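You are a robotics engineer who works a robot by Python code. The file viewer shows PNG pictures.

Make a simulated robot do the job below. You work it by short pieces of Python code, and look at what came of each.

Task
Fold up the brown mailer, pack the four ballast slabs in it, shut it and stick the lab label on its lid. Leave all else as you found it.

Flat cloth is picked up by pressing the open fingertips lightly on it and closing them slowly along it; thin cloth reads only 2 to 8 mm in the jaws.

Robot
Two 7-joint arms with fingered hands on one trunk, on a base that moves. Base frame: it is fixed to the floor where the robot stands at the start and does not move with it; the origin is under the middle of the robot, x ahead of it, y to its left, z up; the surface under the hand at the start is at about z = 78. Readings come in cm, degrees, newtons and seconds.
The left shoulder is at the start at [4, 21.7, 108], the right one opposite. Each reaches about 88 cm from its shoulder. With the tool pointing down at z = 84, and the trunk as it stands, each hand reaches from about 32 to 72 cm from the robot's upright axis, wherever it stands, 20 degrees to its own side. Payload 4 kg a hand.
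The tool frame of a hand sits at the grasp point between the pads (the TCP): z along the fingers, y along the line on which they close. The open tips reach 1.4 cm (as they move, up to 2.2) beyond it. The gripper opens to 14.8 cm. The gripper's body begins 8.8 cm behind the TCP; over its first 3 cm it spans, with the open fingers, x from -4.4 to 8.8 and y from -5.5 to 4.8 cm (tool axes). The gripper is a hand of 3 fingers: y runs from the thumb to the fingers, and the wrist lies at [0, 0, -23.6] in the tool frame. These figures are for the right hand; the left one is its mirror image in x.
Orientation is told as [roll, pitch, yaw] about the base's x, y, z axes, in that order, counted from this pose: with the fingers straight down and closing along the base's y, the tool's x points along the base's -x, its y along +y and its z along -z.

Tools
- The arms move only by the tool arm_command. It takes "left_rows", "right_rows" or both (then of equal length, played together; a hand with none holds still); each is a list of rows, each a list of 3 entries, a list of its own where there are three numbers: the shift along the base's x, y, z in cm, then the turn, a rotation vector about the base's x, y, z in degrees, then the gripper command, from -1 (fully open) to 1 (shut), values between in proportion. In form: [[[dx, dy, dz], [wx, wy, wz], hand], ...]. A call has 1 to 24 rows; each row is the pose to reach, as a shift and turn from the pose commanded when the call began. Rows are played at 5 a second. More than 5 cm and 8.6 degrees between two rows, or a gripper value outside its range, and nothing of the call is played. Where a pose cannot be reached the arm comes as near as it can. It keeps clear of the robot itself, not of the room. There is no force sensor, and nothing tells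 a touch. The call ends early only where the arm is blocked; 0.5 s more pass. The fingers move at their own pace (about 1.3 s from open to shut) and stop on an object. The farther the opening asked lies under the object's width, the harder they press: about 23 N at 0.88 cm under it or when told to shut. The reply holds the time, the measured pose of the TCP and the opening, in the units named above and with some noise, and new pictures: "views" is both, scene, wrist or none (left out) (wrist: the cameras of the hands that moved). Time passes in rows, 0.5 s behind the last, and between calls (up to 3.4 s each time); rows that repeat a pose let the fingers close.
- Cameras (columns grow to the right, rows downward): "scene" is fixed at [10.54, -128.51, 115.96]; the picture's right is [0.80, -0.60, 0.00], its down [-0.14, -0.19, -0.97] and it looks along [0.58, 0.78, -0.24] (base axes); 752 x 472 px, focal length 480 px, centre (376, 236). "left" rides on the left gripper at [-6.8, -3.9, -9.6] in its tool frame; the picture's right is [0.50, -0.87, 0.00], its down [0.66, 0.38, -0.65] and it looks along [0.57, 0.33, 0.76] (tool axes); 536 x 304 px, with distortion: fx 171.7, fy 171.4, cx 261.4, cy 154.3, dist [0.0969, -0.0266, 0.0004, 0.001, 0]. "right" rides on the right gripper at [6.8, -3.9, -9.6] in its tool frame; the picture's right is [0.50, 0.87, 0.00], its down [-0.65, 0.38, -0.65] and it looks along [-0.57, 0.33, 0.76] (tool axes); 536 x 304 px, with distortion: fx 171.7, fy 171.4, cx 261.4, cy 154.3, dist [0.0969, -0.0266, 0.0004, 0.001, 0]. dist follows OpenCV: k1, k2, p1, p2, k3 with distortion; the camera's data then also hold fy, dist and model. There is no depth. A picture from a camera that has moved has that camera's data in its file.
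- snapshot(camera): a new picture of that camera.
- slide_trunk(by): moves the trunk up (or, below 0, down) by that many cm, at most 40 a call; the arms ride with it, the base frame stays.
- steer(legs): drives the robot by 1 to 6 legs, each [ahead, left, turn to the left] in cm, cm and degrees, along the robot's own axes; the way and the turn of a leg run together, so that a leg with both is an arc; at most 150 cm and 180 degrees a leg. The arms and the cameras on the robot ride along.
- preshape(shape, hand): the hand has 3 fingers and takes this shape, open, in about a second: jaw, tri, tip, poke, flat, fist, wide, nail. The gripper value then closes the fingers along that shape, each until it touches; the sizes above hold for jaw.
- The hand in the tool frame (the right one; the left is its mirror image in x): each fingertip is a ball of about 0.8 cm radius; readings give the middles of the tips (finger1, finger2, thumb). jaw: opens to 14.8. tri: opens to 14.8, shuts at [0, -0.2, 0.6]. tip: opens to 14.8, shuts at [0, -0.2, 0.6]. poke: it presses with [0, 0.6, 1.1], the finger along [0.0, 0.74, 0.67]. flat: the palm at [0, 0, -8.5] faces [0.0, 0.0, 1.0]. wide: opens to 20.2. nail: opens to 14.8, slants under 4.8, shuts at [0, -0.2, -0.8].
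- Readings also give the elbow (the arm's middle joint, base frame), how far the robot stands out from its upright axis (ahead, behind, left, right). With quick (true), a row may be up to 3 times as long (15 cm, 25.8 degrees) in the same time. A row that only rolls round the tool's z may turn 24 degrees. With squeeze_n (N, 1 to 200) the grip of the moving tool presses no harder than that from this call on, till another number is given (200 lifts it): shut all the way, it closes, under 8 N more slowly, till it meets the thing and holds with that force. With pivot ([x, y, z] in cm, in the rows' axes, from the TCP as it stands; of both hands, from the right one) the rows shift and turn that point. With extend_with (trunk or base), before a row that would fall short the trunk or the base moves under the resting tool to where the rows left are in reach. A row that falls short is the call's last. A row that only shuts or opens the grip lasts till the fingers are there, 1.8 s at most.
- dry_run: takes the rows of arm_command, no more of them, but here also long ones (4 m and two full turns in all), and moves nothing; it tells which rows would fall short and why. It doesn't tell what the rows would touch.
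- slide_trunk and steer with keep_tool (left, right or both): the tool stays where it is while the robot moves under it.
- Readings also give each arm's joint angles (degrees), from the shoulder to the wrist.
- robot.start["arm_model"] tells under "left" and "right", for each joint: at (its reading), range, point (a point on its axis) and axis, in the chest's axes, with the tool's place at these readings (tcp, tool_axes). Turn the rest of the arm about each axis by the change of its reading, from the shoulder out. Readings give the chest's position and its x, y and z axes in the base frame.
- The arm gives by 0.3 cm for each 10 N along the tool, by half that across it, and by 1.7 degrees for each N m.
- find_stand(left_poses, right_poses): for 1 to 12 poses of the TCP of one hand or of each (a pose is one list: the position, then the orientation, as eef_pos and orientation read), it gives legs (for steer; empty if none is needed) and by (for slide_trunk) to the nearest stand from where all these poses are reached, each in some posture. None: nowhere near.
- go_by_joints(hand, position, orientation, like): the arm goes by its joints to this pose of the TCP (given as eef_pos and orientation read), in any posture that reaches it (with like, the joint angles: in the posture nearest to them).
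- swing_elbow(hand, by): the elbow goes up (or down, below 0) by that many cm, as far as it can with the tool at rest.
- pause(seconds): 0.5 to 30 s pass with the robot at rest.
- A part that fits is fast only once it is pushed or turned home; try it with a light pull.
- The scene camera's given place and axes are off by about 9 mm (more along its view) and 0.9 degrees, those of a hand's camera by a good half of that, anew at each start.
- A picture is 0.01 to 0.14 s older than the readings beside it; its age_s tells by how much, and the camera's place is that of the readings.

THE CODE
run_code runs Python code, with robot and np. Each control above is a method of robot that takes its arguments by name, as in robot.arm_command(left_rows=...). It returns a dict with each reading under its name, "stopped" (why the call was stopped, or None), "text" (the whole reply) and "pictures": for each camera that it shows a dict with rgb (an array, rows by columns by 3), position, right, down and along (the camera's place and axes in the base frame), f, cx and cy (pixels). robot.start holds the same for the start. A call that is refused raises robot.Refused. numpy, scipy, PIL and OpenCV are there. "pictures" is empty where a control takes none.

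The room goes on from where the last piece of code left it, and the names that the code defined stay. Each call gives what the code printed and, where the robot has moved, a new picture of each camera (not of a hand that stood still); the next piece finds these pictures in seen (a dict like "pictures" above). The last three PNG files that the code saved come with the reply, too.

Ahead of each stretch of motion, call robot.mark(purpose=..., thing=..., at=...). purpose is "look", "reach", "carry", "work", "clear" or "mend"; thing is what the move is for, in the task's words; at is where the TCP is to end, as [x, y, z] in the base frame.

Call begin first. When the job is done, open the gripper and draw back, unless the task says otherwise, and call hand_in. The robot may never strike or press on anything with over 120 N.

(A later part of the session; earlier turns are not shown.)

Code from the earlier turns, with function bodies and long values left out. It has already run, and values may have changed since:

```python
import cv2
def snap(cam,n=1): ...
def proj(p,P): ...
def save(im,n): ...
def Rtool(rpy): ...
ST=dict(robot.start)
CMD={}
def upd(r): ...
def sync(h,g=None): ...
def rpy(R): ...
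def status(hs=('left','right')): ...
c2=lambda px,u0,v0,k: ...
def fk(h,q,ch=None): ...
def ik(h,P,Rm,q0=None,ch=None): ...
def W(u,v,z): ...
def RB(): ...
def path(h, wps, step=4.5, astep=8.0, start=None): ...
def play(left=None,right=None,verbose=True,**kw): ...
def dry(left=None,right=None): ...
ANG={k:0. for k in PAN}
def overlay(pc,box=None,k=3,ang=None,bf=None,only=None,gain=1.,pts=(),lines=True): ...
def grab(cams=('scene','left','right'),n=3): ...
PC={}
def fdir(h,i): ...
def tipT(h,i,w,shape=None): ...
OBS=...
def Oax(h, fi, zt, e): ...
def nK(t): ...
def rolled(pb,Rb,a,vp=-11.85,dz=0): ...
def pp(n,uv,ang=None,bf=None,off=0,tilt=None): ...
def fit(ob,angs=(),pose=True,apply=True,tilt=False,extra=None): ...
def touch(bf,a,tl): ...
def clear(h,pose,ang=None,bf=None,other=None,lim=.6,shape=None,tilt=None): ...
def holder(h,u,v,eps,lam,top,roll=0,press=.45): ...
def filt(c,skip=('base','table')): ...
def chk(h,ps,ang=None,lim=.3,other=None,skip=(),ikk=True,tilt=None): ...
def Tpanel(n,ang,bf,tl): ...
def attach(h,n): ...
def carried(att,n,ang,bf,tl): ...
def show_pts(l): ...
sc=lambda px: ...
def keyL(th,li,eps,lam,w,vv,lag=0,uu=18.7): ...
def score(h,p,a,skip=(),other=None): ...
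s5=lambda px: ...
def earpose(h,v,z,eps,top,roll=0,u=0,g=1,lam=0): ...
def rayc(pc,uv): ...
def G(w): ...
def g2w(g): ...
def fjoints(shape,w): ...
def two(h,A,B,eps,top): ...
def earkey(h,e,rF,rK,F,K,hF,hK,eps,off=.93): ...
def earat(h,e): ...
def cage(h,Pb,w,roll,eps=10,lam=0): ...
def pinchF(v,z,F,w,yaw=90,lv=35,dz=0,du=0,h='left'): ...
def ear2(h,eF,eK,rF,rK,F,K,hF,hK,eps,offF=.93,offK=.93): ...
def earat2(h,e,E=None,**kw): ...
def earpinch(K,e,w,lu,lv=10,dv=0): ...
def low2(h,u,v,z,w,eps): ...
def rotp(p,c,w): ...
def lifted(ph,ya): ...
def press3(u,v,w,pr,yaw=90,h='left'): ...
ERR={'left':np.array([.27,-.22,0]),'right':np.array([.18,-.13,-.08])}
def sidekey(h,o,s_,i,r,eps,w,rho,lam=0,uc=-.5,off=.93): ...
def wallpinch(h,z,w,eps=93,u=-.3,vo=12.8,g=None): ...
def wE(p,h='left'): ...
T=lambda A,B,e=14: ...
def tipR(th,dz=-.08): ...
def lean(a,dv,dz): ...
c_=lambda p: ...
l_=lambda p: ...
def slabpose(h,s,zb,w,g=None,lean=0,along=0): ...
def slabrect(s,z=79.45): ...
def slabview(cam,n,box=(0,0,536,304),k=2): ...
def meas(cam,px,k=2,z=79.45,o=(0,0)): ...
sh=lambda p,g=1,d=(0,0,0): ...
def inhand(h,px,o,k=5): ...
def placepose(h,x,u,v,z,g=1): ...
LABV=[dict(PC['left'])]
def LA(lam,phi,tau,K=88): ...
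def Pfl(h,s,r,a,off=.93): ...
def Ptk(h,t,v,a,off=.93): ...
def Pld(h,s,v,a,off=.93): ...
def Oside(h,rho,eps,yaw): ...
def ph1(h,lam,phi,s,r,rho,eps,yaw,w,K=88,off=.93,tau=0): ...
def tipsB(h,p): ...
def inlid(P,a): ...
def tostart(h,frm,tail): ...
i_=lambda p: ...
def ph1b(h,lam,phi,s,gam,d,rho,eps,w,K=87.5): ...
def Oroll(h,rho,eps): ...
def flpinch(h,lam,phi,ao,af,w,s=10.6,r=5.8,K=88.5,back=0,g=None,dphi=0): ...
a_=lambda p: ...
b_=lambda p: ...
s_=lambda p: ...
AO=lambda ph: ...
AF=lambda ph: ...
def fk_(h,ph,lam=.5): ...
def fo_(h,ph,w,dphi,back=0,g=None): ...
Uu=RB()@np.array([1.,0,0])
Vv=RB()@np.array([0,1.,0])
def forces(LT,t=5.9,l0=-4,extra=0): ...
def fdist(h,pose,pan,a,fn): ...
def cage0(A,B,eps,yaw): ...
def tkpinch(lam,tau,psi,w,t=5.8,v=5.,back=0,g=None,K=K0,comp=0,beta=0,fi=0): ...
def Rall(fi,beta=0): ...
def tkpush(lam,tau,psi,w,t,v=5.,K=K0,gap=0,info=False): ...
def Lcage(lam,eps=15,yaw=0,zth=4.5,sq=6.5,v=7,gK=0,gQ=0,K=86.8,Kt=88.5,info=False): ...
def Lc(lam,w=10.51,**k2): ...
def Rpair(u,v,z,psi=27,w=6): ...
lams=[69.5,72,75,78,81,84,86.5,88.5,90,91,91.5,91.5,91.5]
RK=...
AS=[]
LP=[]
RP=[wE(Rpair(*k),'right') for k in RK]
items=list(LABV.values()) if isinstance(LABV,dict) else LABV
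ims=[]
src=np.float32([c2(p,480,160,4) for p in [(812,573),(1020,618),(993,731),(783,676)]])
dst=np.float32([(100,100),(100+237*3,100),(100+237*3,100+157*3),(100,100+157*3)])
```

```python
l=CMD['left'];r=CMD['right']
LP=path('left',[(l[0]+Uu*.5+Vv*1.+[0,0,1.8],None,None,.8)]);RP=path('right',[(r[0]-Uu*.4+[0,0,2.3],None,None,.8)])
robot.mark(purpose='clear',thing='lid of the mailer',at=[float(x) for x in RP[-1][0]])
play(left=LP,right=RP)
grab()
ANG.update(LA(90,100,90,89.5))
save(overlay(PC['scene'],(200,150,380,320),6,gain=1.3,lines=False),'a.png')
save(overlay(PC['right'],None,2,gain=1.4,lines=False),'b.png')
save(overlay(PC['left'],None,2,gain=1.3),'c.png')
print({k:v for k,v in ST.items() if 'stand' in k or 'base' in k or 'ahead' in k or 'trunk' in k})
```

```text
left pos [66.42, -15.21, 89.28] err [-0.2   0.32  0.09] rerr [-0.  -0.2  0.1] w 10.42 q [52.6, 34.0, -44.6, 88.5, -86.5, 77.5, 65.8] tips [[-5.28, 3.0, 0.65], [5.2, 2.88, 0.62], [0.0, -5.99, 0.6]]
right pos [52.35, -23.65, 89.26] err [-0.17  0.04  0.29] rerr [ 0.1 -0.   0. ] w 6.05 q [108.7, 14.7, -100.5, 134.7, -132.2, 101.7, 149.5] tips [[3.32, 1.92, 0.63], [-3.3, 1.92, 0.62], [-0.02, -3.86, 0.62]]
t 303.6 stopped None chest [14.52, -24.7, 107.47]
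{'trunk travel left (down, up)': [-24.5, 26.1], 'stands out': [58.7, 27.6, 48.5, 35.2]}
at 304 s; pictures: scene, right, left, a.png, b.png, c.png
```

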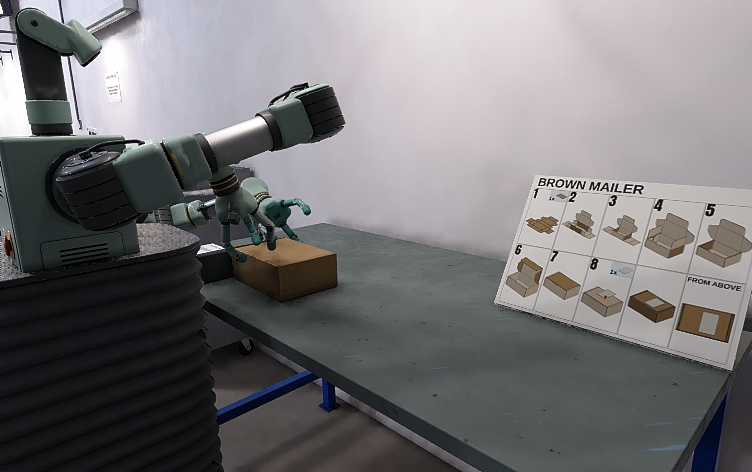

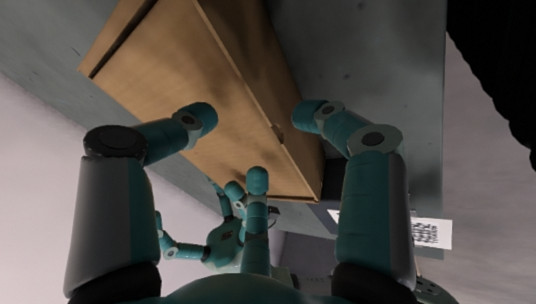

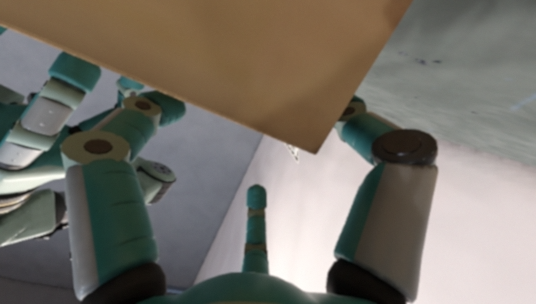

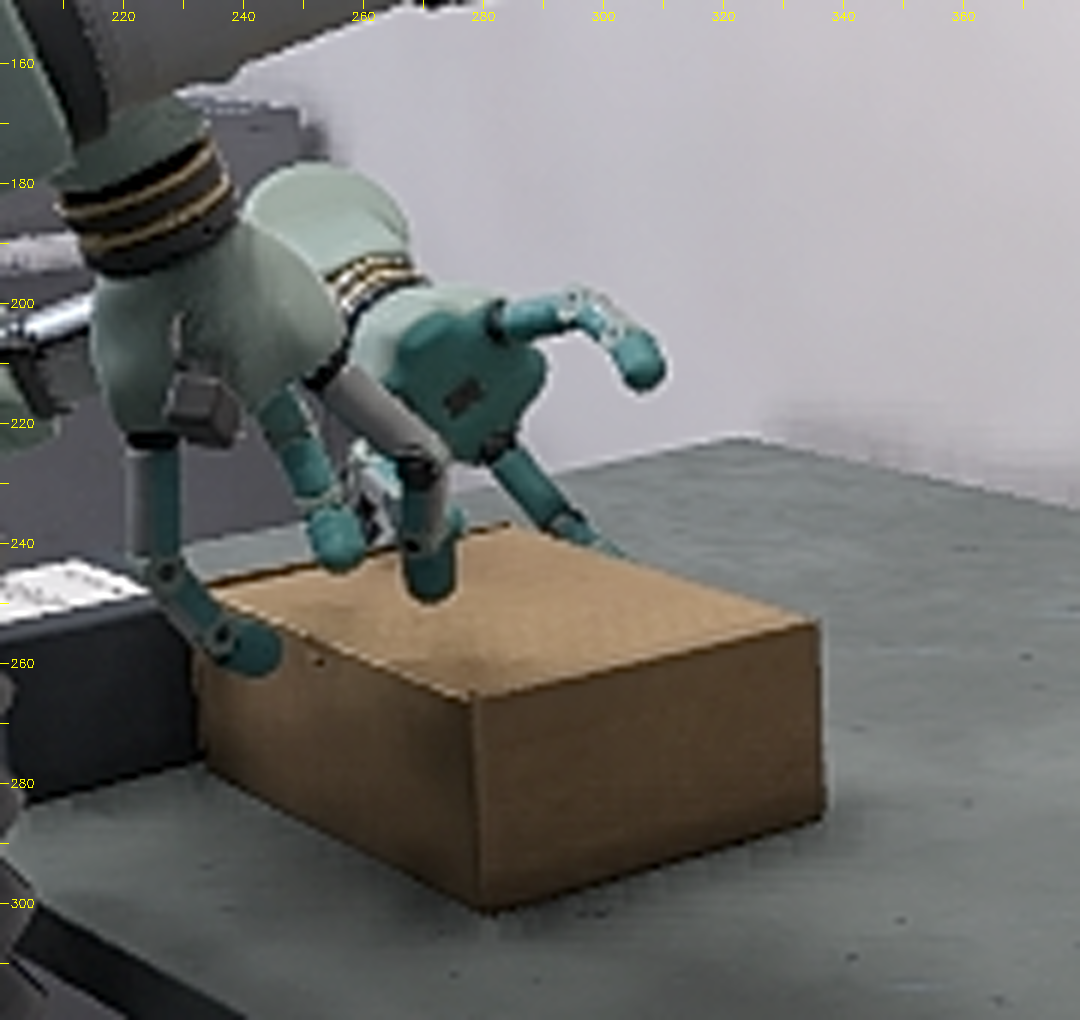

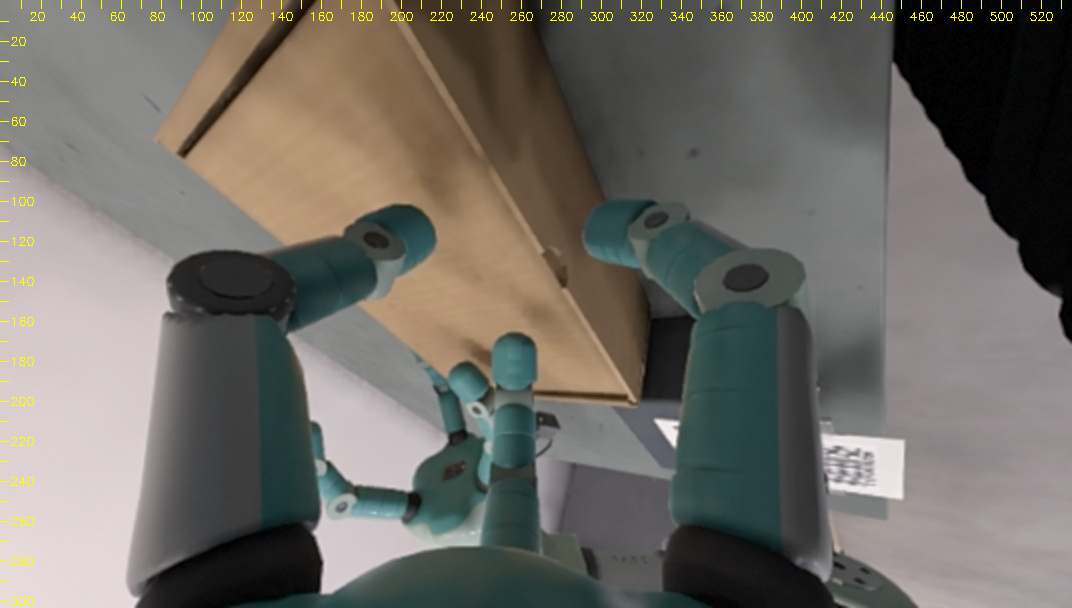

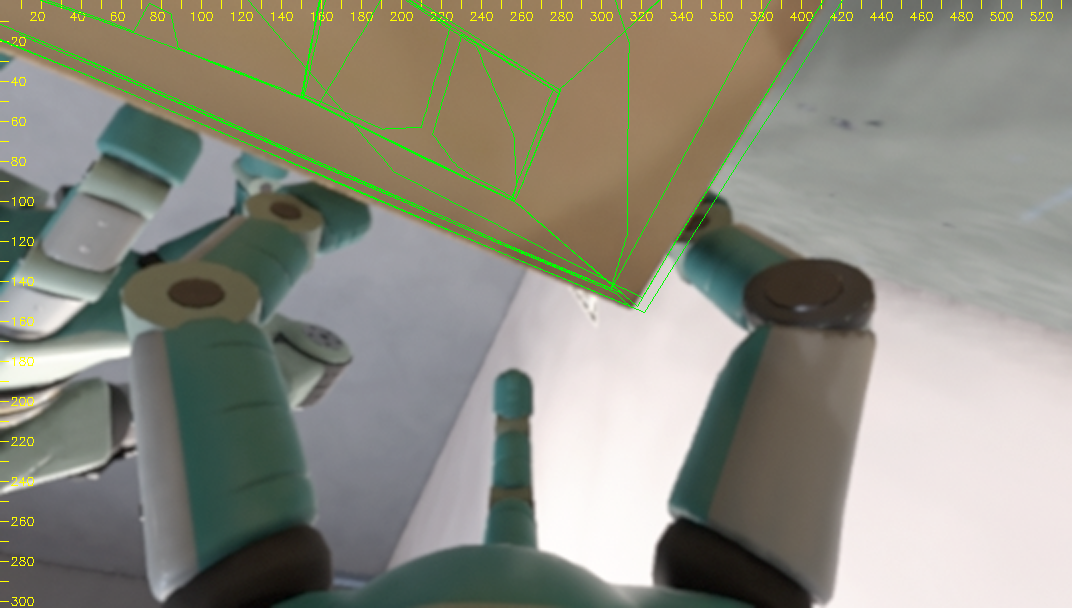

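```python
def onz(cam,px,z,k=2,o=(0,0)):
    c,d=rayc(PC[cam] if isinstance(cam,str) else cam,c2(px,o[0],o[1],k));return c+d*(z-c[2])/d[2]
save(overlay(PC['right'],(310,170,470,270),7,gain=1.2,lines=False),'a.png')
for z in(85.2,85.5):
    print(z,[onz('right',p,z).round(2).tolist() for p in[(904,441),(902,499),(655,420)]])
# earlier views
def tr(o):
    A=np.zeros((3,3));b=np.zeros(3)
    for pc,uv in o:
        c,d=rayc(pc,uv);M=np.eye(3)-np.outer(d,d);A+=M;b+=M@c
    X=np.linalg.solve(A,b);return X.round(2),[np.round(proj(pc,X[None])[0]-np.array(uv),1).tolist() for pc,uv in o]
print('near-left',tr([(PC['right'],c2((902,499),0,0,2)),(LABV[0],(218,259.3)),(LABV[1],(201.5,200.5))]))
print('near-right',tr([(PC['right'],c2((904,441),0,0,2)),(LABV[1],(235.7,192.5)),(LABV[2],(184.5,169))]))
print('far-right',tr([(PC['right'],c2((655,420),0,0,2)),(LABV[0],(302.7,272.8)),(LABV[1],(234.3,156.5))]))
print('far-left',tr([(LABV[0],(299.5,253.4)),(LABV[1],(193.5,163.7))]))
def Lab(P,yaw,pitch,w,top=2,g=None,back=0,h='left'):
    y,p=np.radians(yaw),np.radians(pitch);zt=np.array([np.cos(y)*np.cos(p),np.sin(y)*np.cos(p),-np.sin(p)]);e=np.array([np.cos(y)*np.sin(p),np.sin(y)*np.sin(p),np.cos(p)])
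    Rm=Oax(h,top,RB().T@zt,RB().T@e);off=(w/2+.8)/4
    return [np.array(P,float)-Rm@(fdir(h,top)*off+np.array([0,0,.45+back])),Rm,G(w) if g is None else g]
Pk=np.array([40.6,-4.1,85.5]);Pp=W(-4,-2.1,11.3)
hd=np.array([np.cos(np.radians(6.2)),np.sin(np.radians(6.2)),0])
for top in(2,0):
  for d in(22,27,32):
    q=None;out=[]
    for p in(Lab(Pk,8,0,4,top,back=5),Lab(Pk,8,0,1,top),Lab(Pp,5.75,15,1,top)):
        q,e=ik('left',p[0]+hd*d,p[1],q);out.append((q.round(0).tolist(),e))
    print(top,d,out)
print(robot.find_stand(left_poses=[[list(map(float,p[0])),list(map(float,rpy(p[1])))] for p in(Lab(Pk,8,0,4,2,back=5),Lab(Pk,8,0,1,2),Lab(Pp,5.75,15,1,2))])['text'])
```

```text
85.2 [[39.41, -6.96, 85.2], [38.35, 0.8, 85.2], [51.22, -5.18, 85.2]]
85.5 [[39.56, -7.57, 85.5], [38.53, -0.01, 85.5], [51.06, -5.83, 85.5]]
near-left (array([38.49, -0.25, 85.46]), [[0.9, -0.9], [2.3, -1.2], [-0.3, 1.5]])
near-right (array([39.78, -8.07, 85.74]), [[-1.5, -0.3], [-0.0, 1.1], [0.5, -0.6]])
far-right (array([50.92, -6.49, 85.61]), [[0.1, -1.3], [1.9, -1.0], [0.2, 2.0]])
far-left (array([49.81,  1.06, 85.45]), [[1.6, -2.2], [0.8, 1.7]])
2 22 [([-17.0, -21.0, 7.0, 138.0, -162.0, 36.0, -51.0], 1.14), ([-8.0, -21.0, 10.0, 131.0, -162.0, 38.0, -53.0], 1.5), ([15.0, -21.0, -6.0, 97.0, -162.0, 27.0, -46.0], 9.14)]
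2 27 [([-8.0, -21.0, 10.0, 130.0, -162.0, 37.0, -52.0], 1.43), ([0.0, -21.0, 12.0, 122.0, -162.0, 38.0, -54.0], 1.62), ([24.0, -21.0, -3.0, 86.0, -162.0, 25.0, -45.0], 8.64)]
2 32 [([0.0, -21.0, 12.0, 122.0, -162.0, 37.0, -54.0], 1.55), ([8.0, -21.0, 14.0, 114.0, -162.0, 36.0, -55.0], 1.58), ([33.0, -21.0, 1.0, 74.0, -162.0, 22.0, -44.0], 7.98)]
0 22 [([-14.0, 4.0, -15.0, 139.0, -17.0, -45.0, 95.0], 0.01), ([-5.0, 4.0, -14.0, 133.0, -13.0, -47.0, 95.0], 0.0), ([26.0, -21.0, -26.0, 101.0, -17.0, -75.0, 103.0], 0.0)]
0 27 [([-6.0, 4.0, -14.0, 132.0, -14.0, -46.0, 95.0], 0.01), ([2.0, 4.0, -13.0, 125.0, -12.0, -46.0, 95.0], 0.0), ([33.0, -21.0, -22.0, 90.0, -17.0, -68.0, 103.0], 0.0)]
0 32 [([2.0, 4.0, -13.0, 125.0, -13.0, -46.0, 95.0], 0.01), ([9.0, 4.0, -13.0, 116.0, -11.0, -44.0, 95.0], 0.0), ([40.0, -21.0, -18.0, 77.0, -19.0, -61.0, 104.0], 0.0)]
Traceback (most recent call last):
  File "code207", line 28, in <module>
    print(robot.find_stand(left_poses=[[list(map(float,p[0])),list(map(float,rpy(p[1])))] for p in(Lab(Pk,8,0,4,2,back=5),Lab(Pk,8,0,1,2),Lab(Pp,5.75,15,1,2))])['text'])
          ~~~~~~~~~~~~~~~~^^^^^^^^^^^^^^^^^^^^^^^^^^^^^^^^^^^^^^^^^^^^^^^^^^^^^^^^^^^^^^^^^^^^^^^^^^^^^^^^^^^^^^^^^^^^^^^^^^^^^^^^^^^^^^^^^^^^^^^^^^^^^^^^^^^^^^
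Refused: a pose must be a list of 6 entries
at 304 s; pictures: a.png
```

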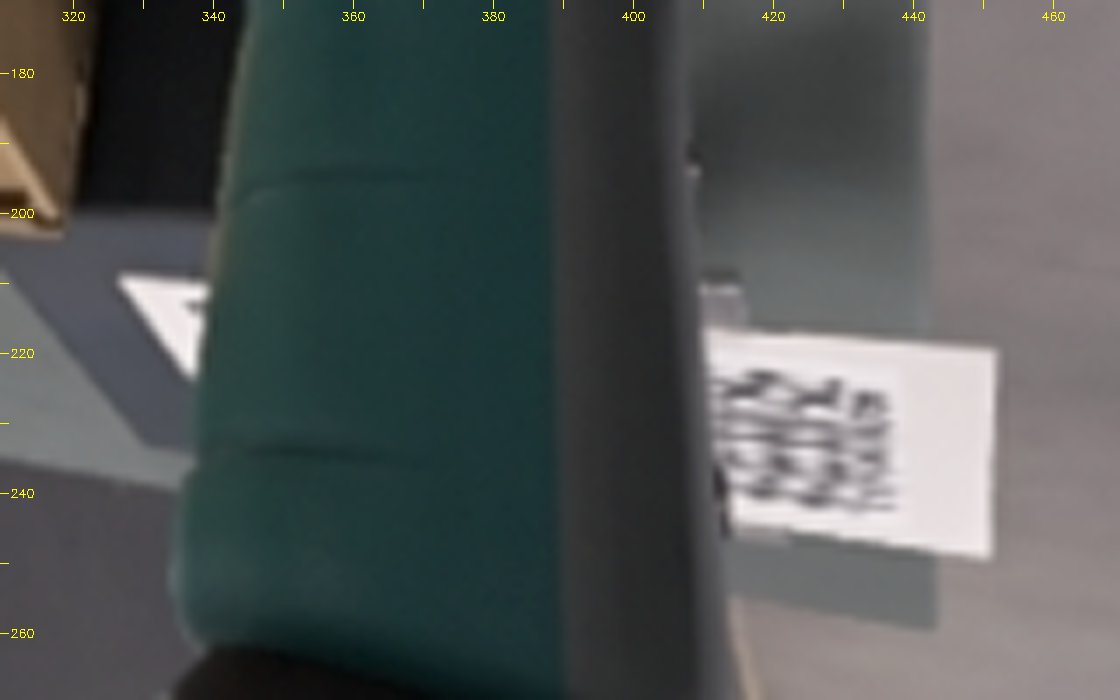

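```python
lf=np.array([-hd[1],hd[0],0])
LC=np.array([(38.5,-.25),(39.75,-8.0),(50.95,-6.45),(49.8,1.1)]);ZL=85.55;la=np.array([np.cos(np.radians(7.5)),np.sin(np.radians(7.5)),0])
Pk=np.r_[LC[:2].mean(0),ZL]+la*1.3
def Rpress(u,v,z,psi=45,yaw=20,w=5):
    s,y=np.radians(psi),np.radians(yaw);zt=[np.sin(s)*np.cos(y),np.sin(s)*np.sin(y),-np.cos(s)]
    Rm=Oax('right',1,zt,[0,0,1.]);mid=(tipT('right',0,w)+tipT('right',2,w))/2
    return [W(u,v,z)-Rm@mid,Rm,G(w)]
PL=[Lab(Pk,7.5,0,4,0,back=7),Lab(Pk,7.5,0,1,0),Lab(Pp,5.75,15,1,0),Lab(Pp,5.75,15,1,0,back=7)]
for d,s in((24,0),(24,7),(24,12),(28,8)):
    D=hd*d+lf*s;print('back',d,'right',s);q=np.array([0,10,-14,125,-14,-46,95.])
    for p in PL:
        q,e=ik('left',p[0]+D,p[1],q);pts=fk('left',q)[2];wr=pts[5]-np.array(ST['chest position']);print('   L',q.round(0),e,'wrist ahead/left',round(wr@hd,1),round(wr@lf,1),'elbow',((pts[3]-np.array(ST['chest position']))@np.stack([hd,lf,[0,0,1]],1)).round(0))
    q=None
    for u in(-3,4):
        p=Rpress(u,-2.1,9.2);q,e=ik('right',p[0]+D,p[1],q);print('   R',q.round(0),e)
print(robot.find_stand(left_poses=[list(map(float,p[0]))+list(map(float,rpy(p[1]))) for p in PL])['text'])
```

```text
back 24 right 0
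   L [-14.   6. -16. 140. -18. -45.  97.] 0.0 wrist ahead/left 21.0 17.1 elbow [ -2.  24. -36.]
   L [ -2.   6. -14. 130. -12. -48.  97.] 0.0 wrist ahead/left 28.0 17.3 elbow [  5.  25. -36.]
   L [ 29. -21. -25.  96. -17. -72. 103.] 0.0 wrist ahead/left 42.2 -3.6 elbow [ 22.   7. -28.]
   L [ 22. -21. -32. 111. -15. -84. 104.] 0.0 wrist ahead/left 35.4 -3.5 elbow [ 19.   7. -30.]
   R [  89.   24.  -92.   91. -148.   70.  160.] 0.0
   R [  87.   17.  -88.   70. -138.   62.  146.] 0.0
back 24 right 7
   L [-16.  16.  -6. 140.  -8. -43. 100.] 0.0 wrist ahead/left 20.9 24.1 elbow [ -3.  31. -35.]
   L [ -4.  17.  -8. 131.  -4. -45. 100.] 0.0 wrist ahead/left 27.9 24.3 elbow [  4.  32. -35.]
   L [ 27. -16. -18. 105.  -7. -73.  95.] 0.0 wrist ahead/left 42.2 3.4 elbow [ 22.  11. -30.]
   L [ 19. -19. -21. 120.  -6. -83.  92.] 0.0 wrist ahead/left 35.5 3.5 elbow [ 18.   9. -31.]
   R [  89.   14.  -92.   85. -150.   73.  162.] 0.0
   R [  87.    7.  -89.   62. -140.   64.  148.] 0.0
back 24 right 12
   L [-18.  23.   2. 139.  -3. -38. 103.] 0.0 wrist ahead/left 21.0 29.2 elbow [ -4.  36. -33.]
   L [ -6.  24.  -2. 129.   0. -41. 103.] 0.0 wrist ahead/left 28.0 29.3 elbow [  3.  36. -34.]
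   L [ 27.  -9. -17. 110.   2. -77.  95.] 0.0 wrist ahead/left 42.2 8.4 elbow [ 22.  15. -31.]
   L [ 20. -12. -18. 125.   3. -88.  93.] 0.0 wrist ahead/left 35.4 8.5 elbow [ 19.  13. -32.]
   R [  89.    6.  -93.   78. -150.   73.  163.] 0.0
   R [  87.   -1.  -88.   54. -140.   63.  148.] 0.0
back 28 right 8
   L [ -9.  18.  -6. 135.  -5. -44. 101.] 0.0 wrist ahead/left 25.0 25.1 elbow [  1.  33. -35.]
   L [  2.  18.  -8. 124.  -2. -44. 101.] 0.0 wrist ahead/left 32.0 25.3 elbow [  8.  33. -35.]
   L [ 32. -13. -17.  97.  -5. -70.  97.] 0.0 wrist ahead/left 46.2 4.4 elbow [ 25.  13. -28.]
   L [ 25. -16. -19. 113.  -3. -81.  94.] 0.0 wrist ahead/left 39.4 4.5 elbow [ 21.  11. -30.]
   R [  89.    9.  -92.   71. -144.   67.  156.] 0.0
   R [  87.   -2.  -85.   40. -132.   58.  134.] 0.0
legs: [[-7.5, -15.0, 0.0]]
by: 10.0
at 304 s; pictures: scene
```

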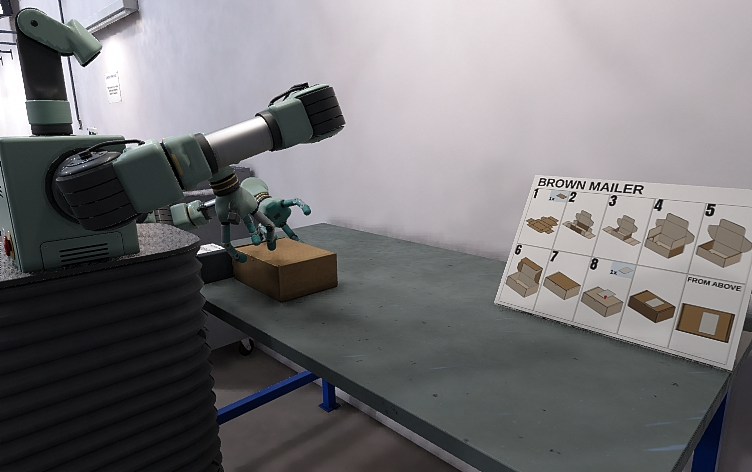

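```python
OBS['label']=([tuple(x) for x in LC],85.7)
D=hd*26+lf*10
l=CMD['left'];r=CMD['right']
LP=path('left',[(l[0]+Vv*1.5+[0,0,4],None,None),(l[0]+Vv*6-Uu*1+[0,0,10],None,G(6))],step=3.5)
RP=path('right',[(r[0]+[0,0,3.5]-Vv*1,None,None),(r[0]+Uu*3-Vv*8+[0,0,8],None,G(5))],step=3.5)
chk('left',LP,lim=.6,other=RP);chk('right',RP,lim=.6);dry(left=LP,right=RP)
T=Lab(Pk+D+[0,0,11.5],7.5,0,6,0,back=7.5)
qa,_=ik('left',LP[-1][0],LP[-1][1]);qb,e=ik('left',T[0],T[1],[0,25,-10,125,-10,-46,100]);print(qa,qb,e,T[0])
for t in np.linspace(0,1,9):
    p,R_,pts=fk('left',qa+(qb-qa)*t);print(p.round(0),'elbow',pts[3].round(0),'wrist',pts[5].round(0),clear('left',[p,R_,G(6)],lim=4,other=RP[-1]))
```

```text
last q [ 61.2  40.5 -41.2  90.1 -82.6  86.1  69.4]
last q [ 117.7   32.5  -97.4  132.4 -120.5  100.6  128.7]
every row is in reach
left fingertips at the last pose, as now bent (base frame): [[58.7, -10.3, 98.6], [67.6, -11.6, 104.1], [68.0, -8.1, 94.3]]
right fingertips at the last pose, as now bent (base frame): [[52.9, -31.5, 95.2], [57.8, -27.7, 97.3], [58.5, -34.2, 97.3]]
[ 61.1  40.4 -41.2  90.1 -82.7  86.1  69.4] [ -4.7  22.2   4.1 142.   13.4 -45.3  93.1] 3.85 [57.29982318  7.75649371 96.1000418 ]
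[ 65. -10.  99.] elbow [40. 22. 95.] wrist [ 63.  13. 107.] {}
[ 64. -13. 103.] elbow [39. 21. 91.] wrist [ 61.  10. 104.] {}
[ 64. -13. 107.] elbow [37. 20. 88.] wrist [ 59.   9. 101.] {}
[ 63. -11. 110.] elbow [34. 18. 84.] wrist [56.  8. 98.] {}
[ 64.  -7. 111.] elbow [31. 17. 81.] wrist [53.  7. 96.] {}
[ 64.  -2. 110.] elbow [28. 16. 78.] wrist [49.  7. 94.] {'wrist/block': 3.9}
[ 64.   3. 106.] elbow [24. 14. 76.] wrist [45.  7. 93.] {'wrist/block': 2.8}
[ 62.   6. 101.] elbow [19. 13. 74.] wrist [40.  7. 92.] {'wrist/block': 2.2, 'wrist/label': 3.7}
[59.  9. 95.] elbow [15. 11. 74.] wrist [36.  7. 91.] {'wrist/block': 3.7, 'wrist/label': 4.0}
at 304 s; pictures: scene
```

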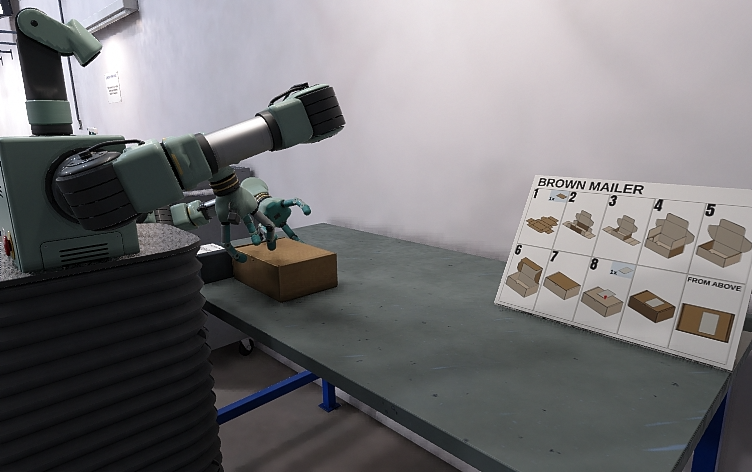

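```python
robot.mark(purpose='clear',thing='lid of the mailer',at=[float(x) for x in LP[-1][0]])
play(left=LP,right=RP,verbose=False)
robot.mark(purpose='reach',thing='lab label',at=[float(x) for x in LP[-1][0]-D])
r=upd(robot.steer(legs=[[-26,-10,0]]));print(r['text'])
sync('left');sync('right')
grab()
save(overlay(PC['scene'],(130,130,380,320),4,gain=1.3),'a.png')
save(overlay(PC['right'],None,2,gain=1.3),'b.png')
save(overlay(PC['left'],None,2,gain=1.3),'c.png')
```

```text
time_s: 307.7
left_eef_pos: [40.67, -22.13, 99.24]
left_orientation: [67.4, 31.5, 172.0]
left_grip_width: 6.03
left_shape: wide
left_fingertips: [[-3.29, 1.89, 0.61], [3.25, 1.9, 0.6], [-0.01, -3.75, 0.59]]
left_joint angles: [60.7, 41.6, -40.9, 92.1, -82.0, 85.1, 70.4]
left_elbow: [15.13, 10.04, 95.23]
right_eef_pos: [32.09, -43.55, 97.23]
right_orientation: [-11.4, -19.1, 37.7]
right_grip_width: 4.97
right_shape: wide
right_fingertips: [[2.83, 1.64, 0.51], [-2.77, 1.62, 0.62], [-0.02, -3.3, 0.6]]
right_joint angles: [118.7, 31.6, -97.2, 132.9, -119.7, 100.5, 130.0]
right_elbow: [26.63, -72.1, 123.19]
trunk travel left (down, up): [-24.5, 26.1]
robot x, y, heading: [-9.91, -37.52, 6.1]
stands out: [57.6, 27.6, 52.6, 44.7]
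chest position: [-9.72, -37.25, 107.58]
chest axes: [[0.9945, 0.1044, -0.0034], [-0.1044, 0.9945, -0.0003], [0.0033, 0.0006, 1.0]]
at 308 s; pictures: scene, right, left, a.png, b.png, c.png
```

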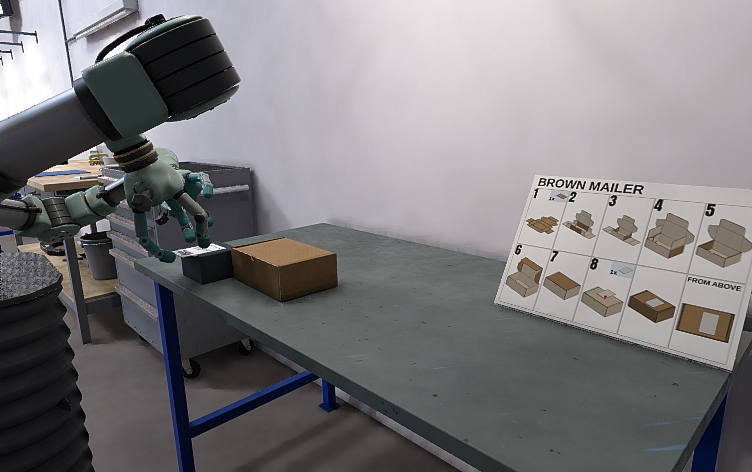

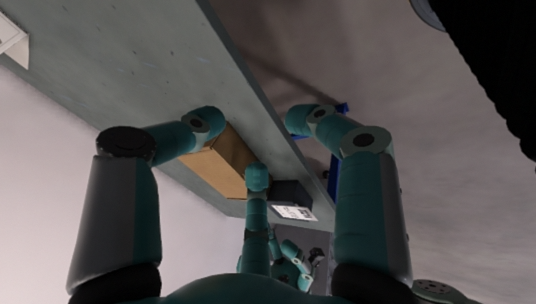

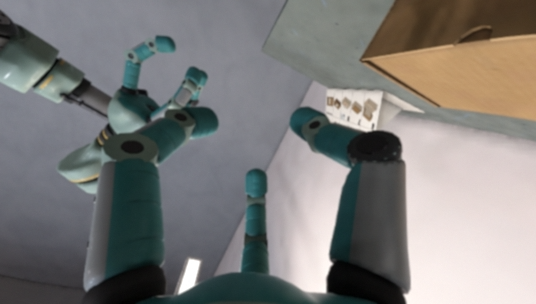

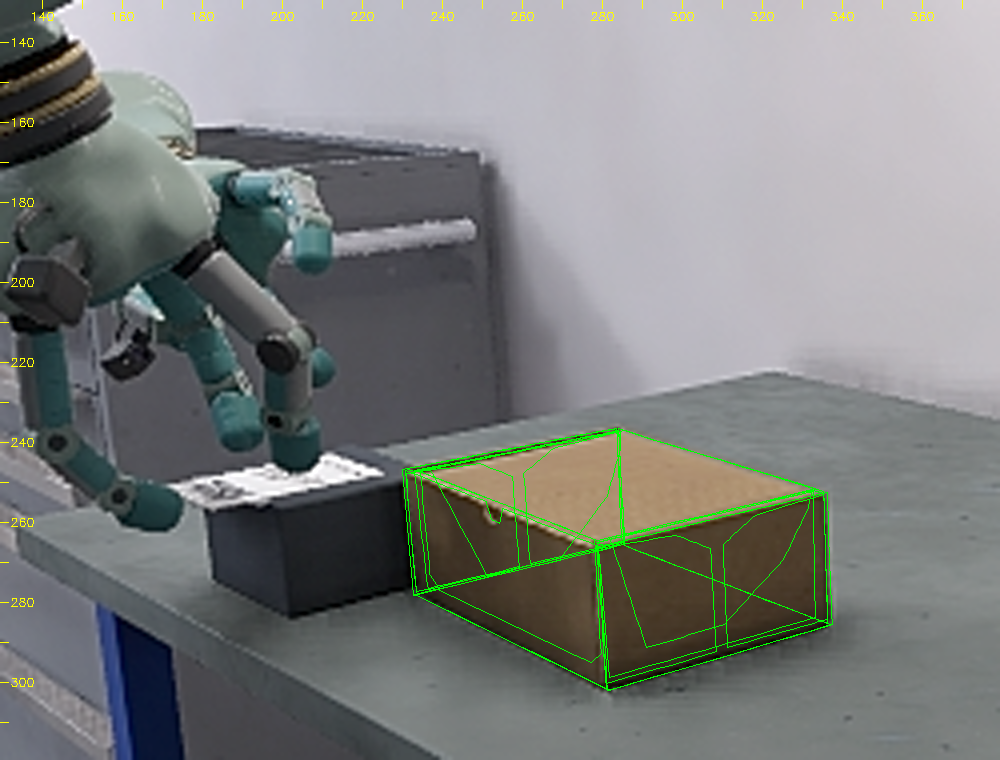

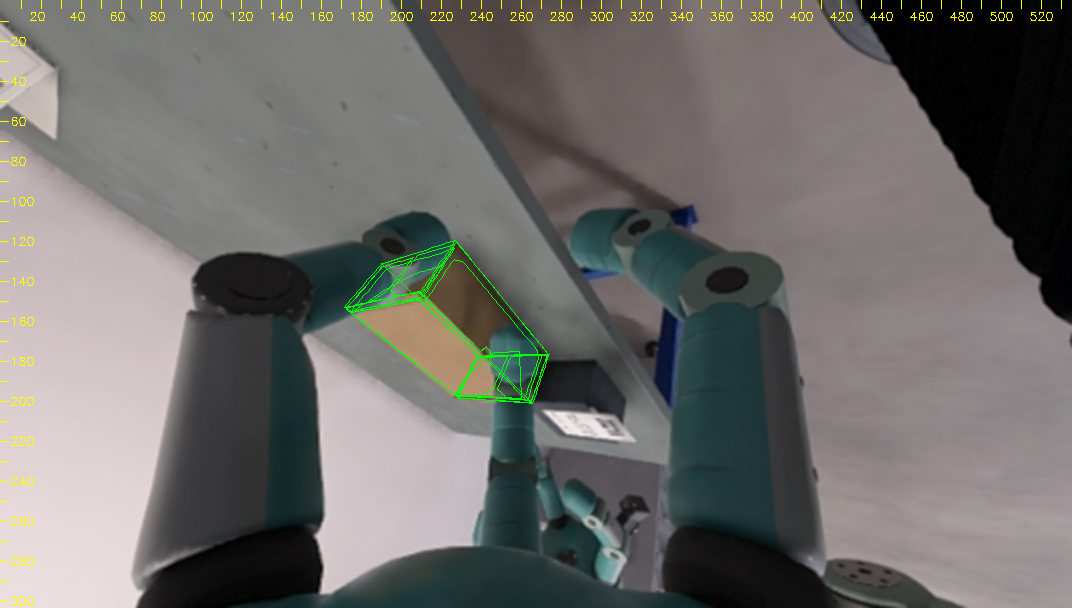

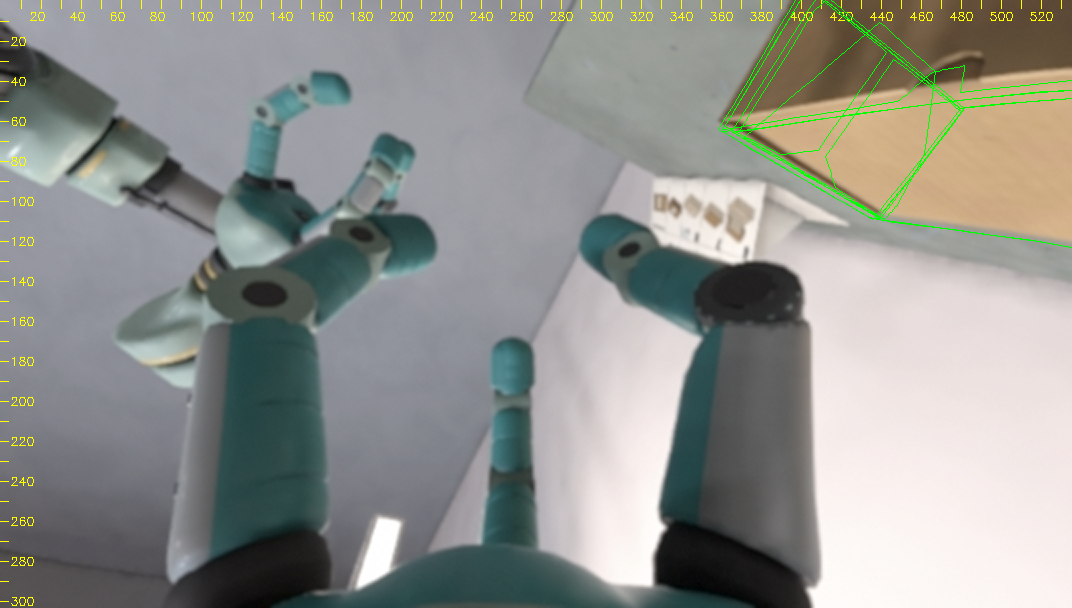

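```python
qa=np.array(ST['left_joint angles'])
for dz,bk,q0 in((0,7,[-10,25,-5,135,-8,-45,100]),(1.5,7,[0,35,-15,135,-25,-45,110]),(3,7,[-10,25,-5,135,-8,-45,100])):
    T=Lab(Pk+[0,0,dz],7.5,0,6,0,back=bk);qb,e=ik('left',T[0],T[1],q0);print(dz,bk,qb,e,T[0].round(1))
    for t in np.linspace(0,1,11):
        p,R_,pts=fk('left',qa+(qb-qa)*t);c=clear('left',[p,R_,G(6)],lim=5,other=CMD['right']);print('   ',p.round(0),'elbow',pts[3].round(0),min(c.items(),key=lambda x:x[1]) if c else '')
T=Lab(Pk,7.5,0,6,0,back=7)
dry(left=path('left',[T],step=8,astep=15))
```

```text
0 7 [-14.9  21.1  -3.1 137.1  -6.7 -40.5 104.3] 0.0 [33.  -4.9 84.6]
    [ 40. -22. 100.] elbow [15. 10. 96.] 
    [ 40. -25. 100.] elbow [14.  9. 92.] 
    [ 39. -26. 102.] elbow [12.  8. 88.] 
    [ 39. -26. 103.] elbow [10.  7. 85.] 
    [ 40. -25. 104.] elbow [ 8.  6. 82.] 
    [ 40. -22. 103.] elbow [ 5.  4. 79.] 
    [ 40. -19. 102.] elbow [ 1.  3. 77.] 
    [ 40. -15.  99.] elbow [-3.  1. 76.] ('wrist/table', 3.7)
    [ 39. -11.  95.] elbow [-7.  0. 74.] ('wrist/table', 2.4)
    [37. -8. 90.] elbow [-11.  -1.  74.] ('wrist/table', 1.5)
    [33. -5. 85.] elbow [-16.  -3.  74.] ('wrist/table', 1.0)
1.5 7 [-12.5  30.3  -9.8 139.5 -13.3 -49.1 120.9] 0.0 [33.  -4.9 86.1]
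    [ 40. -22. 100.] elbow [15. 10. 96.] 
    [ 40. -24. 100.] elbow [14. 10. 92.] 
    [ 40. -26. 101.] elbow [12.  9. 89.] 
    [ 40. -26. 102.] elbow [10.  8. 86.] 
    [ 40. -25. 102.] elbow [ 7.  7. 83.] 
    [ 40. -22. 102.] elbow [ 4.  7. 81.] 
    [ 40. -19. 101.] elbow [ 1.  6. 79.] 
    [ 40. -15.  98.] elbow [-3.  5. 78.] ('wrist/table', 4.6)
    [ 39. -12.  95.] elbow [-6.  4. 77.] ('wrist/table', 3.4)
    [36. -8. 91.] elbow [-10.   3.  76.] ('wrist/table', 2.8)
    [33. -5. 86.] elbow [-14.   2.  76.] ('wrist/table', 2.5)
3 7 [-11.9  23.2  -3.3 141.8  -1.  -49.1 105.3] 0.0 [33.  -4.9 87.6]
    [ 40. -22. 100.] elbow [15. 10. 96.] 
    [ 40. -25. 101.] elbow [14.  9. 92.] 
    [ 39. -26. 103.] elbow [12.  8. 89.] 
    [ 39. -26. 104.] elbow [10.  7. 86.] 
    [ 39. -25. 106.] elbow [ 8.  6. 83.] 
    [ 40. -22. 106.] elbow [ 5.  5. 80.] 
    [ 40. -18. 104.] elbow [ 2.  4. 78.] 
    [ 40. -14. 102.] elbow [-2.  2. 76.] 
    [ 39. -11.  98.] elbow [-6.  1. 75.] 
    [36. -7. 93.] elbow [-10.  -0.  74.] ('wrist/table', 4.3)
    [33. -5. 88.] elbow [-14.  -2.  74.] ('wrist/table', 4.0)
every row is in reach
left fingertips at the last pose, as now bent (base frame): [[33.7, -4.7, 88.3], [33.3, -1.5, 82.7], [34.1, -8.0, 82.6]]
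at 308 s; pictures: scene
```

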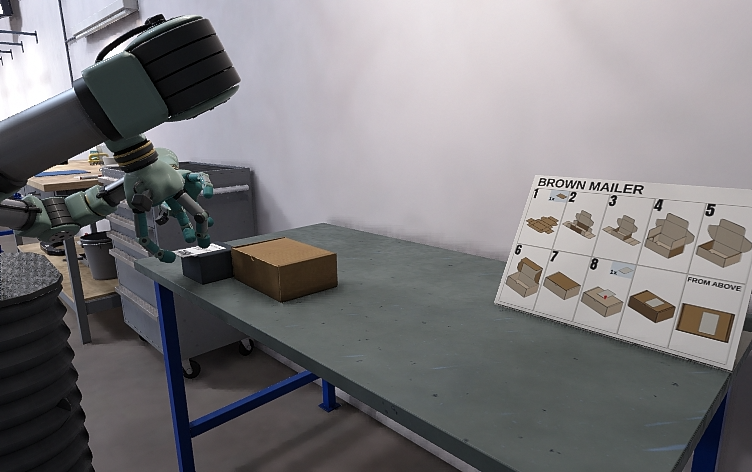

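```python
T=Lab(Pk+[0,0,.8],7.5,0,6,0,back=8);qb,e=ik('left',T[0],T[1],[-10,27,-8,135,-12,-45,110]);print(qb,e,T[0].round(1))
m=[]
for t in np.linspace(0,1,21):
    p,R_,pts=fk('left',qa+(qb-qa)*t);c={k:v for k,v in clear('left',[p,R_,G(6)],lim=20,other=CMD['right']).items() if 'table' not in k};m.append(min(c.items(),key=lambda x:x[1]))
print(m)
if min(x[1] for x in m)>3:
    robot.mark(purpose='reach',thing='lab label',at=[float(x) for x in T[0]])
    r=upd(robot.go_by_joints(hand='left',position=[float(x) for x in T[0]],orientation=[float(x) for x in rpy(T[1])],like=[float(x) for x in qb]))
    CMD['left']=[T[0],T[1],CMD['left'][2]];status(['left']);print(r['stopped'],ST['left_elbow'])
    grab()
    LP3=np.c_[LC,[ZL]*4]
    save(overlay(PC['scene'],(100,180,280,310),6,gain=1.2,lines=False,pts=LP3),'a.png')
    save(overlay(PC['right'],(200,150,380,280),6,gain=1.2,lines=False,pts=LP3),'b.png')
    save(overlay(PC['left'],None,2,gain=1.2,lines=False,pts=LP3),'c.png')
```

```text
[-15.7  25.4  -5.8 139.7 -11.  -44.2 112.8] 0.0 [32.  -5.1 85.4]
[('thprox/base', 9), ('thprox/base', 9), ('thprox/base', 9), ('thprox/base', 9), ('f1tip/otherhand', 8.8), ('wrist/label', 7.9), ('wrist/label', 7.1), ('wrist/label', 6.7), ('wrist/label', 6.8), ('wrist/label', 7.3), ('wrist/label', 8.2), ('palm/F', 9), ('thprox/base', 9), ('thprox/base', 9), ('thprox/base', 9), ('f2prox/label', 7.6), ('f2prox/label', 6.1), ('f2mid/label', 4.4), ('f2tip/label', 3.3), ('f2tip/label', 3.6), ('f2tip/label', 5.6)]
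left pos [31.96, -5.13, 85.4] err [-0.08 -0.07 -0.  ] rerr [ 0.1  0.1 -0.1] w 6.03 q [3.8, 57.5, -46.3, 140.7, -27.7, -77.5, 168.1] tips [[-3.29, 1.89, 0.61], [3.25, 1.9, 0.6], [-0.01, -3.75, 0.59]]
t 312.1 stopped None chest [-9.76, -37.2, 107.6]
None [-8.08, 14.6, 86.48]
at 312 s; pictures: scene, left, a.png, b.png, c.png
```

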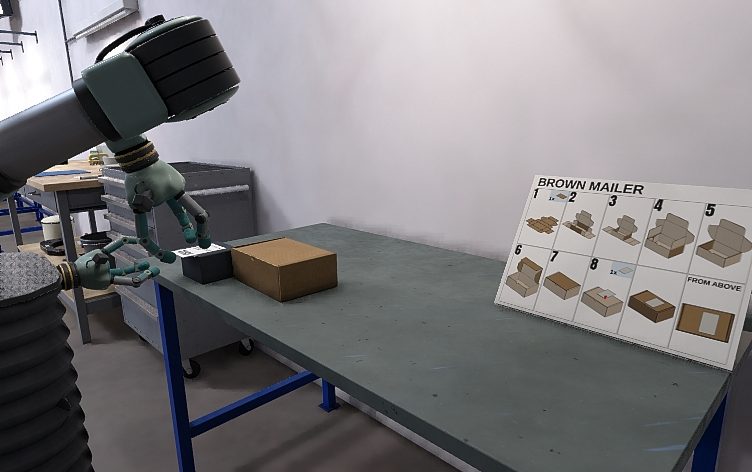

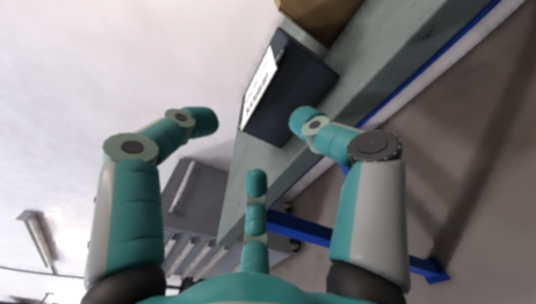

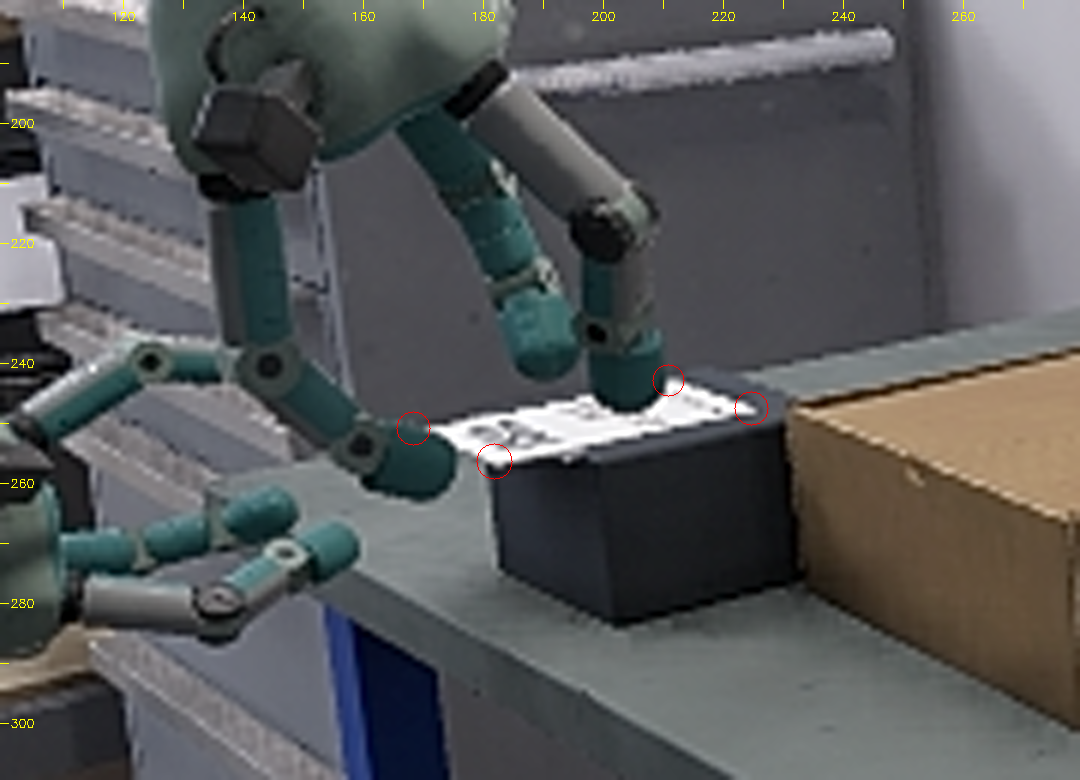

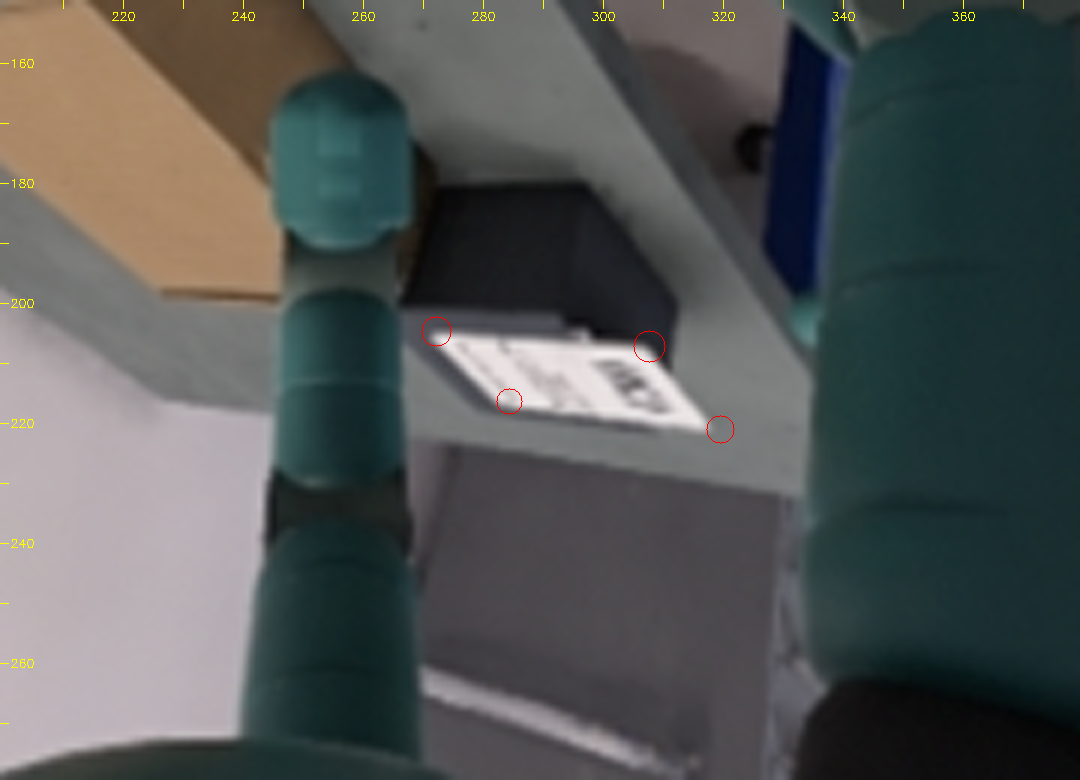

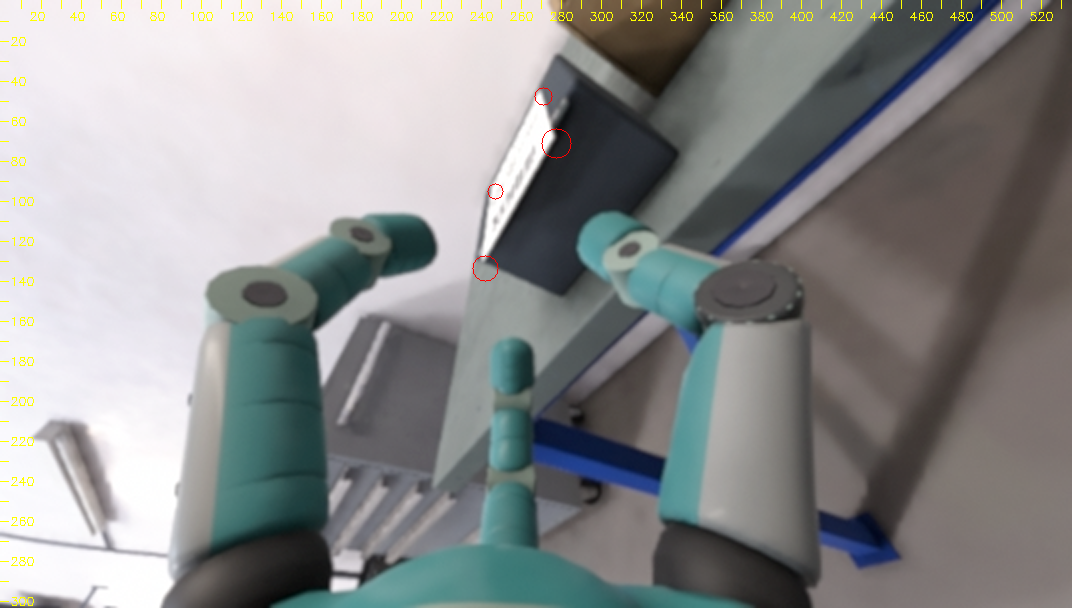

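```python
save(overlay(PC['left'],(220,25,330,150),8,gain=1.0,lines=False),'c.png')
o_nl=[(PC['left'],(241,130.5)),(PC['right'],c2((708,431),200,150,6)),(PC['scene'],c2((425,427),100,180,6))]
o_nr=[(PC['left'],(277,68)),(PC['right'],c2((650,344),200,150,6)),(PC['scene'],c2((492,463),100,180,6))]
o_fr=[(PC['left'],(270,46)),(PC['right'],c2((428,333),200,150,6)),(PC['scene'],c2((762,412),100,180,6))]
for o in(o_nl,o_nr,o_fr): print(tr(o))
w=3.5
seq=path('left',[Lab(Pk,7.5,0,w,0,back=3),Lab(Pk,7.5,0,w,0),Lab(Pk+[-2,0,4],7.5,12,1,0),Lab(Pk+[0,-6,9],7.5,15,1,0),Lab(Pp+[0,0,3],5.75,15,1,0),Lab(Pp,5.75,15,1,0),Lab(Pp,5.75,15,1,0,back=6)])
dry(left=seq);chk('left',seq,lim=.5,skip=('table','label'),other=[CMD['right']])
```

```text
(array([39.01, -0.24, 85.67]), [[0.6, 0.3], [0.1, -0.3], [0.1, -0.7]])
(array([39.63, -8.27, 85.64]), [[1.7, 0.5], [0.0, 0.3], [0.1, -0.4]])
(array([51.39, -6.46, 85.6 ]), [[0.9, 0.6], [0.0, -0.5], [-0.1, -1.1]])
left hand would fall short: row 7 (row 7: joint 4 at its end (1 is at the shoulder); short by 3.6 cm and 1.0 degrees; another posture of the arm reaches the last pose; with extend_with the robot looks for a place from which the rows are in reach)
left fingertips at the last pose, as now bent (base frame): [[51.5, -24.4, 94.3], [49.7, -21.3, 88.8], [50.3, -27.8, 88.8]]
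5 {} ('IK', array([ 32. ,  50.7, -44.7, 142. ,  22.3, -96. , 153.6]), 0.59)
6 {} ('IK', array([  40.2,   42.9,  -45.8,  142. ,   33.6, -110.2,  155.2]), 0.95)
12 {'f2mid/F': 0.5, 'thmid/F': 0.5, 'f2mid/lid': 0.3, 'thmid/lid': 0.3, 'f2mid/tuck': 0.4, 'thmid/tuck': 0.4} 
last q [  47.2   18.   -58.1  117.7   19.5 -106.7  152.9]
at 312 s; pictures: scene, c.png
```

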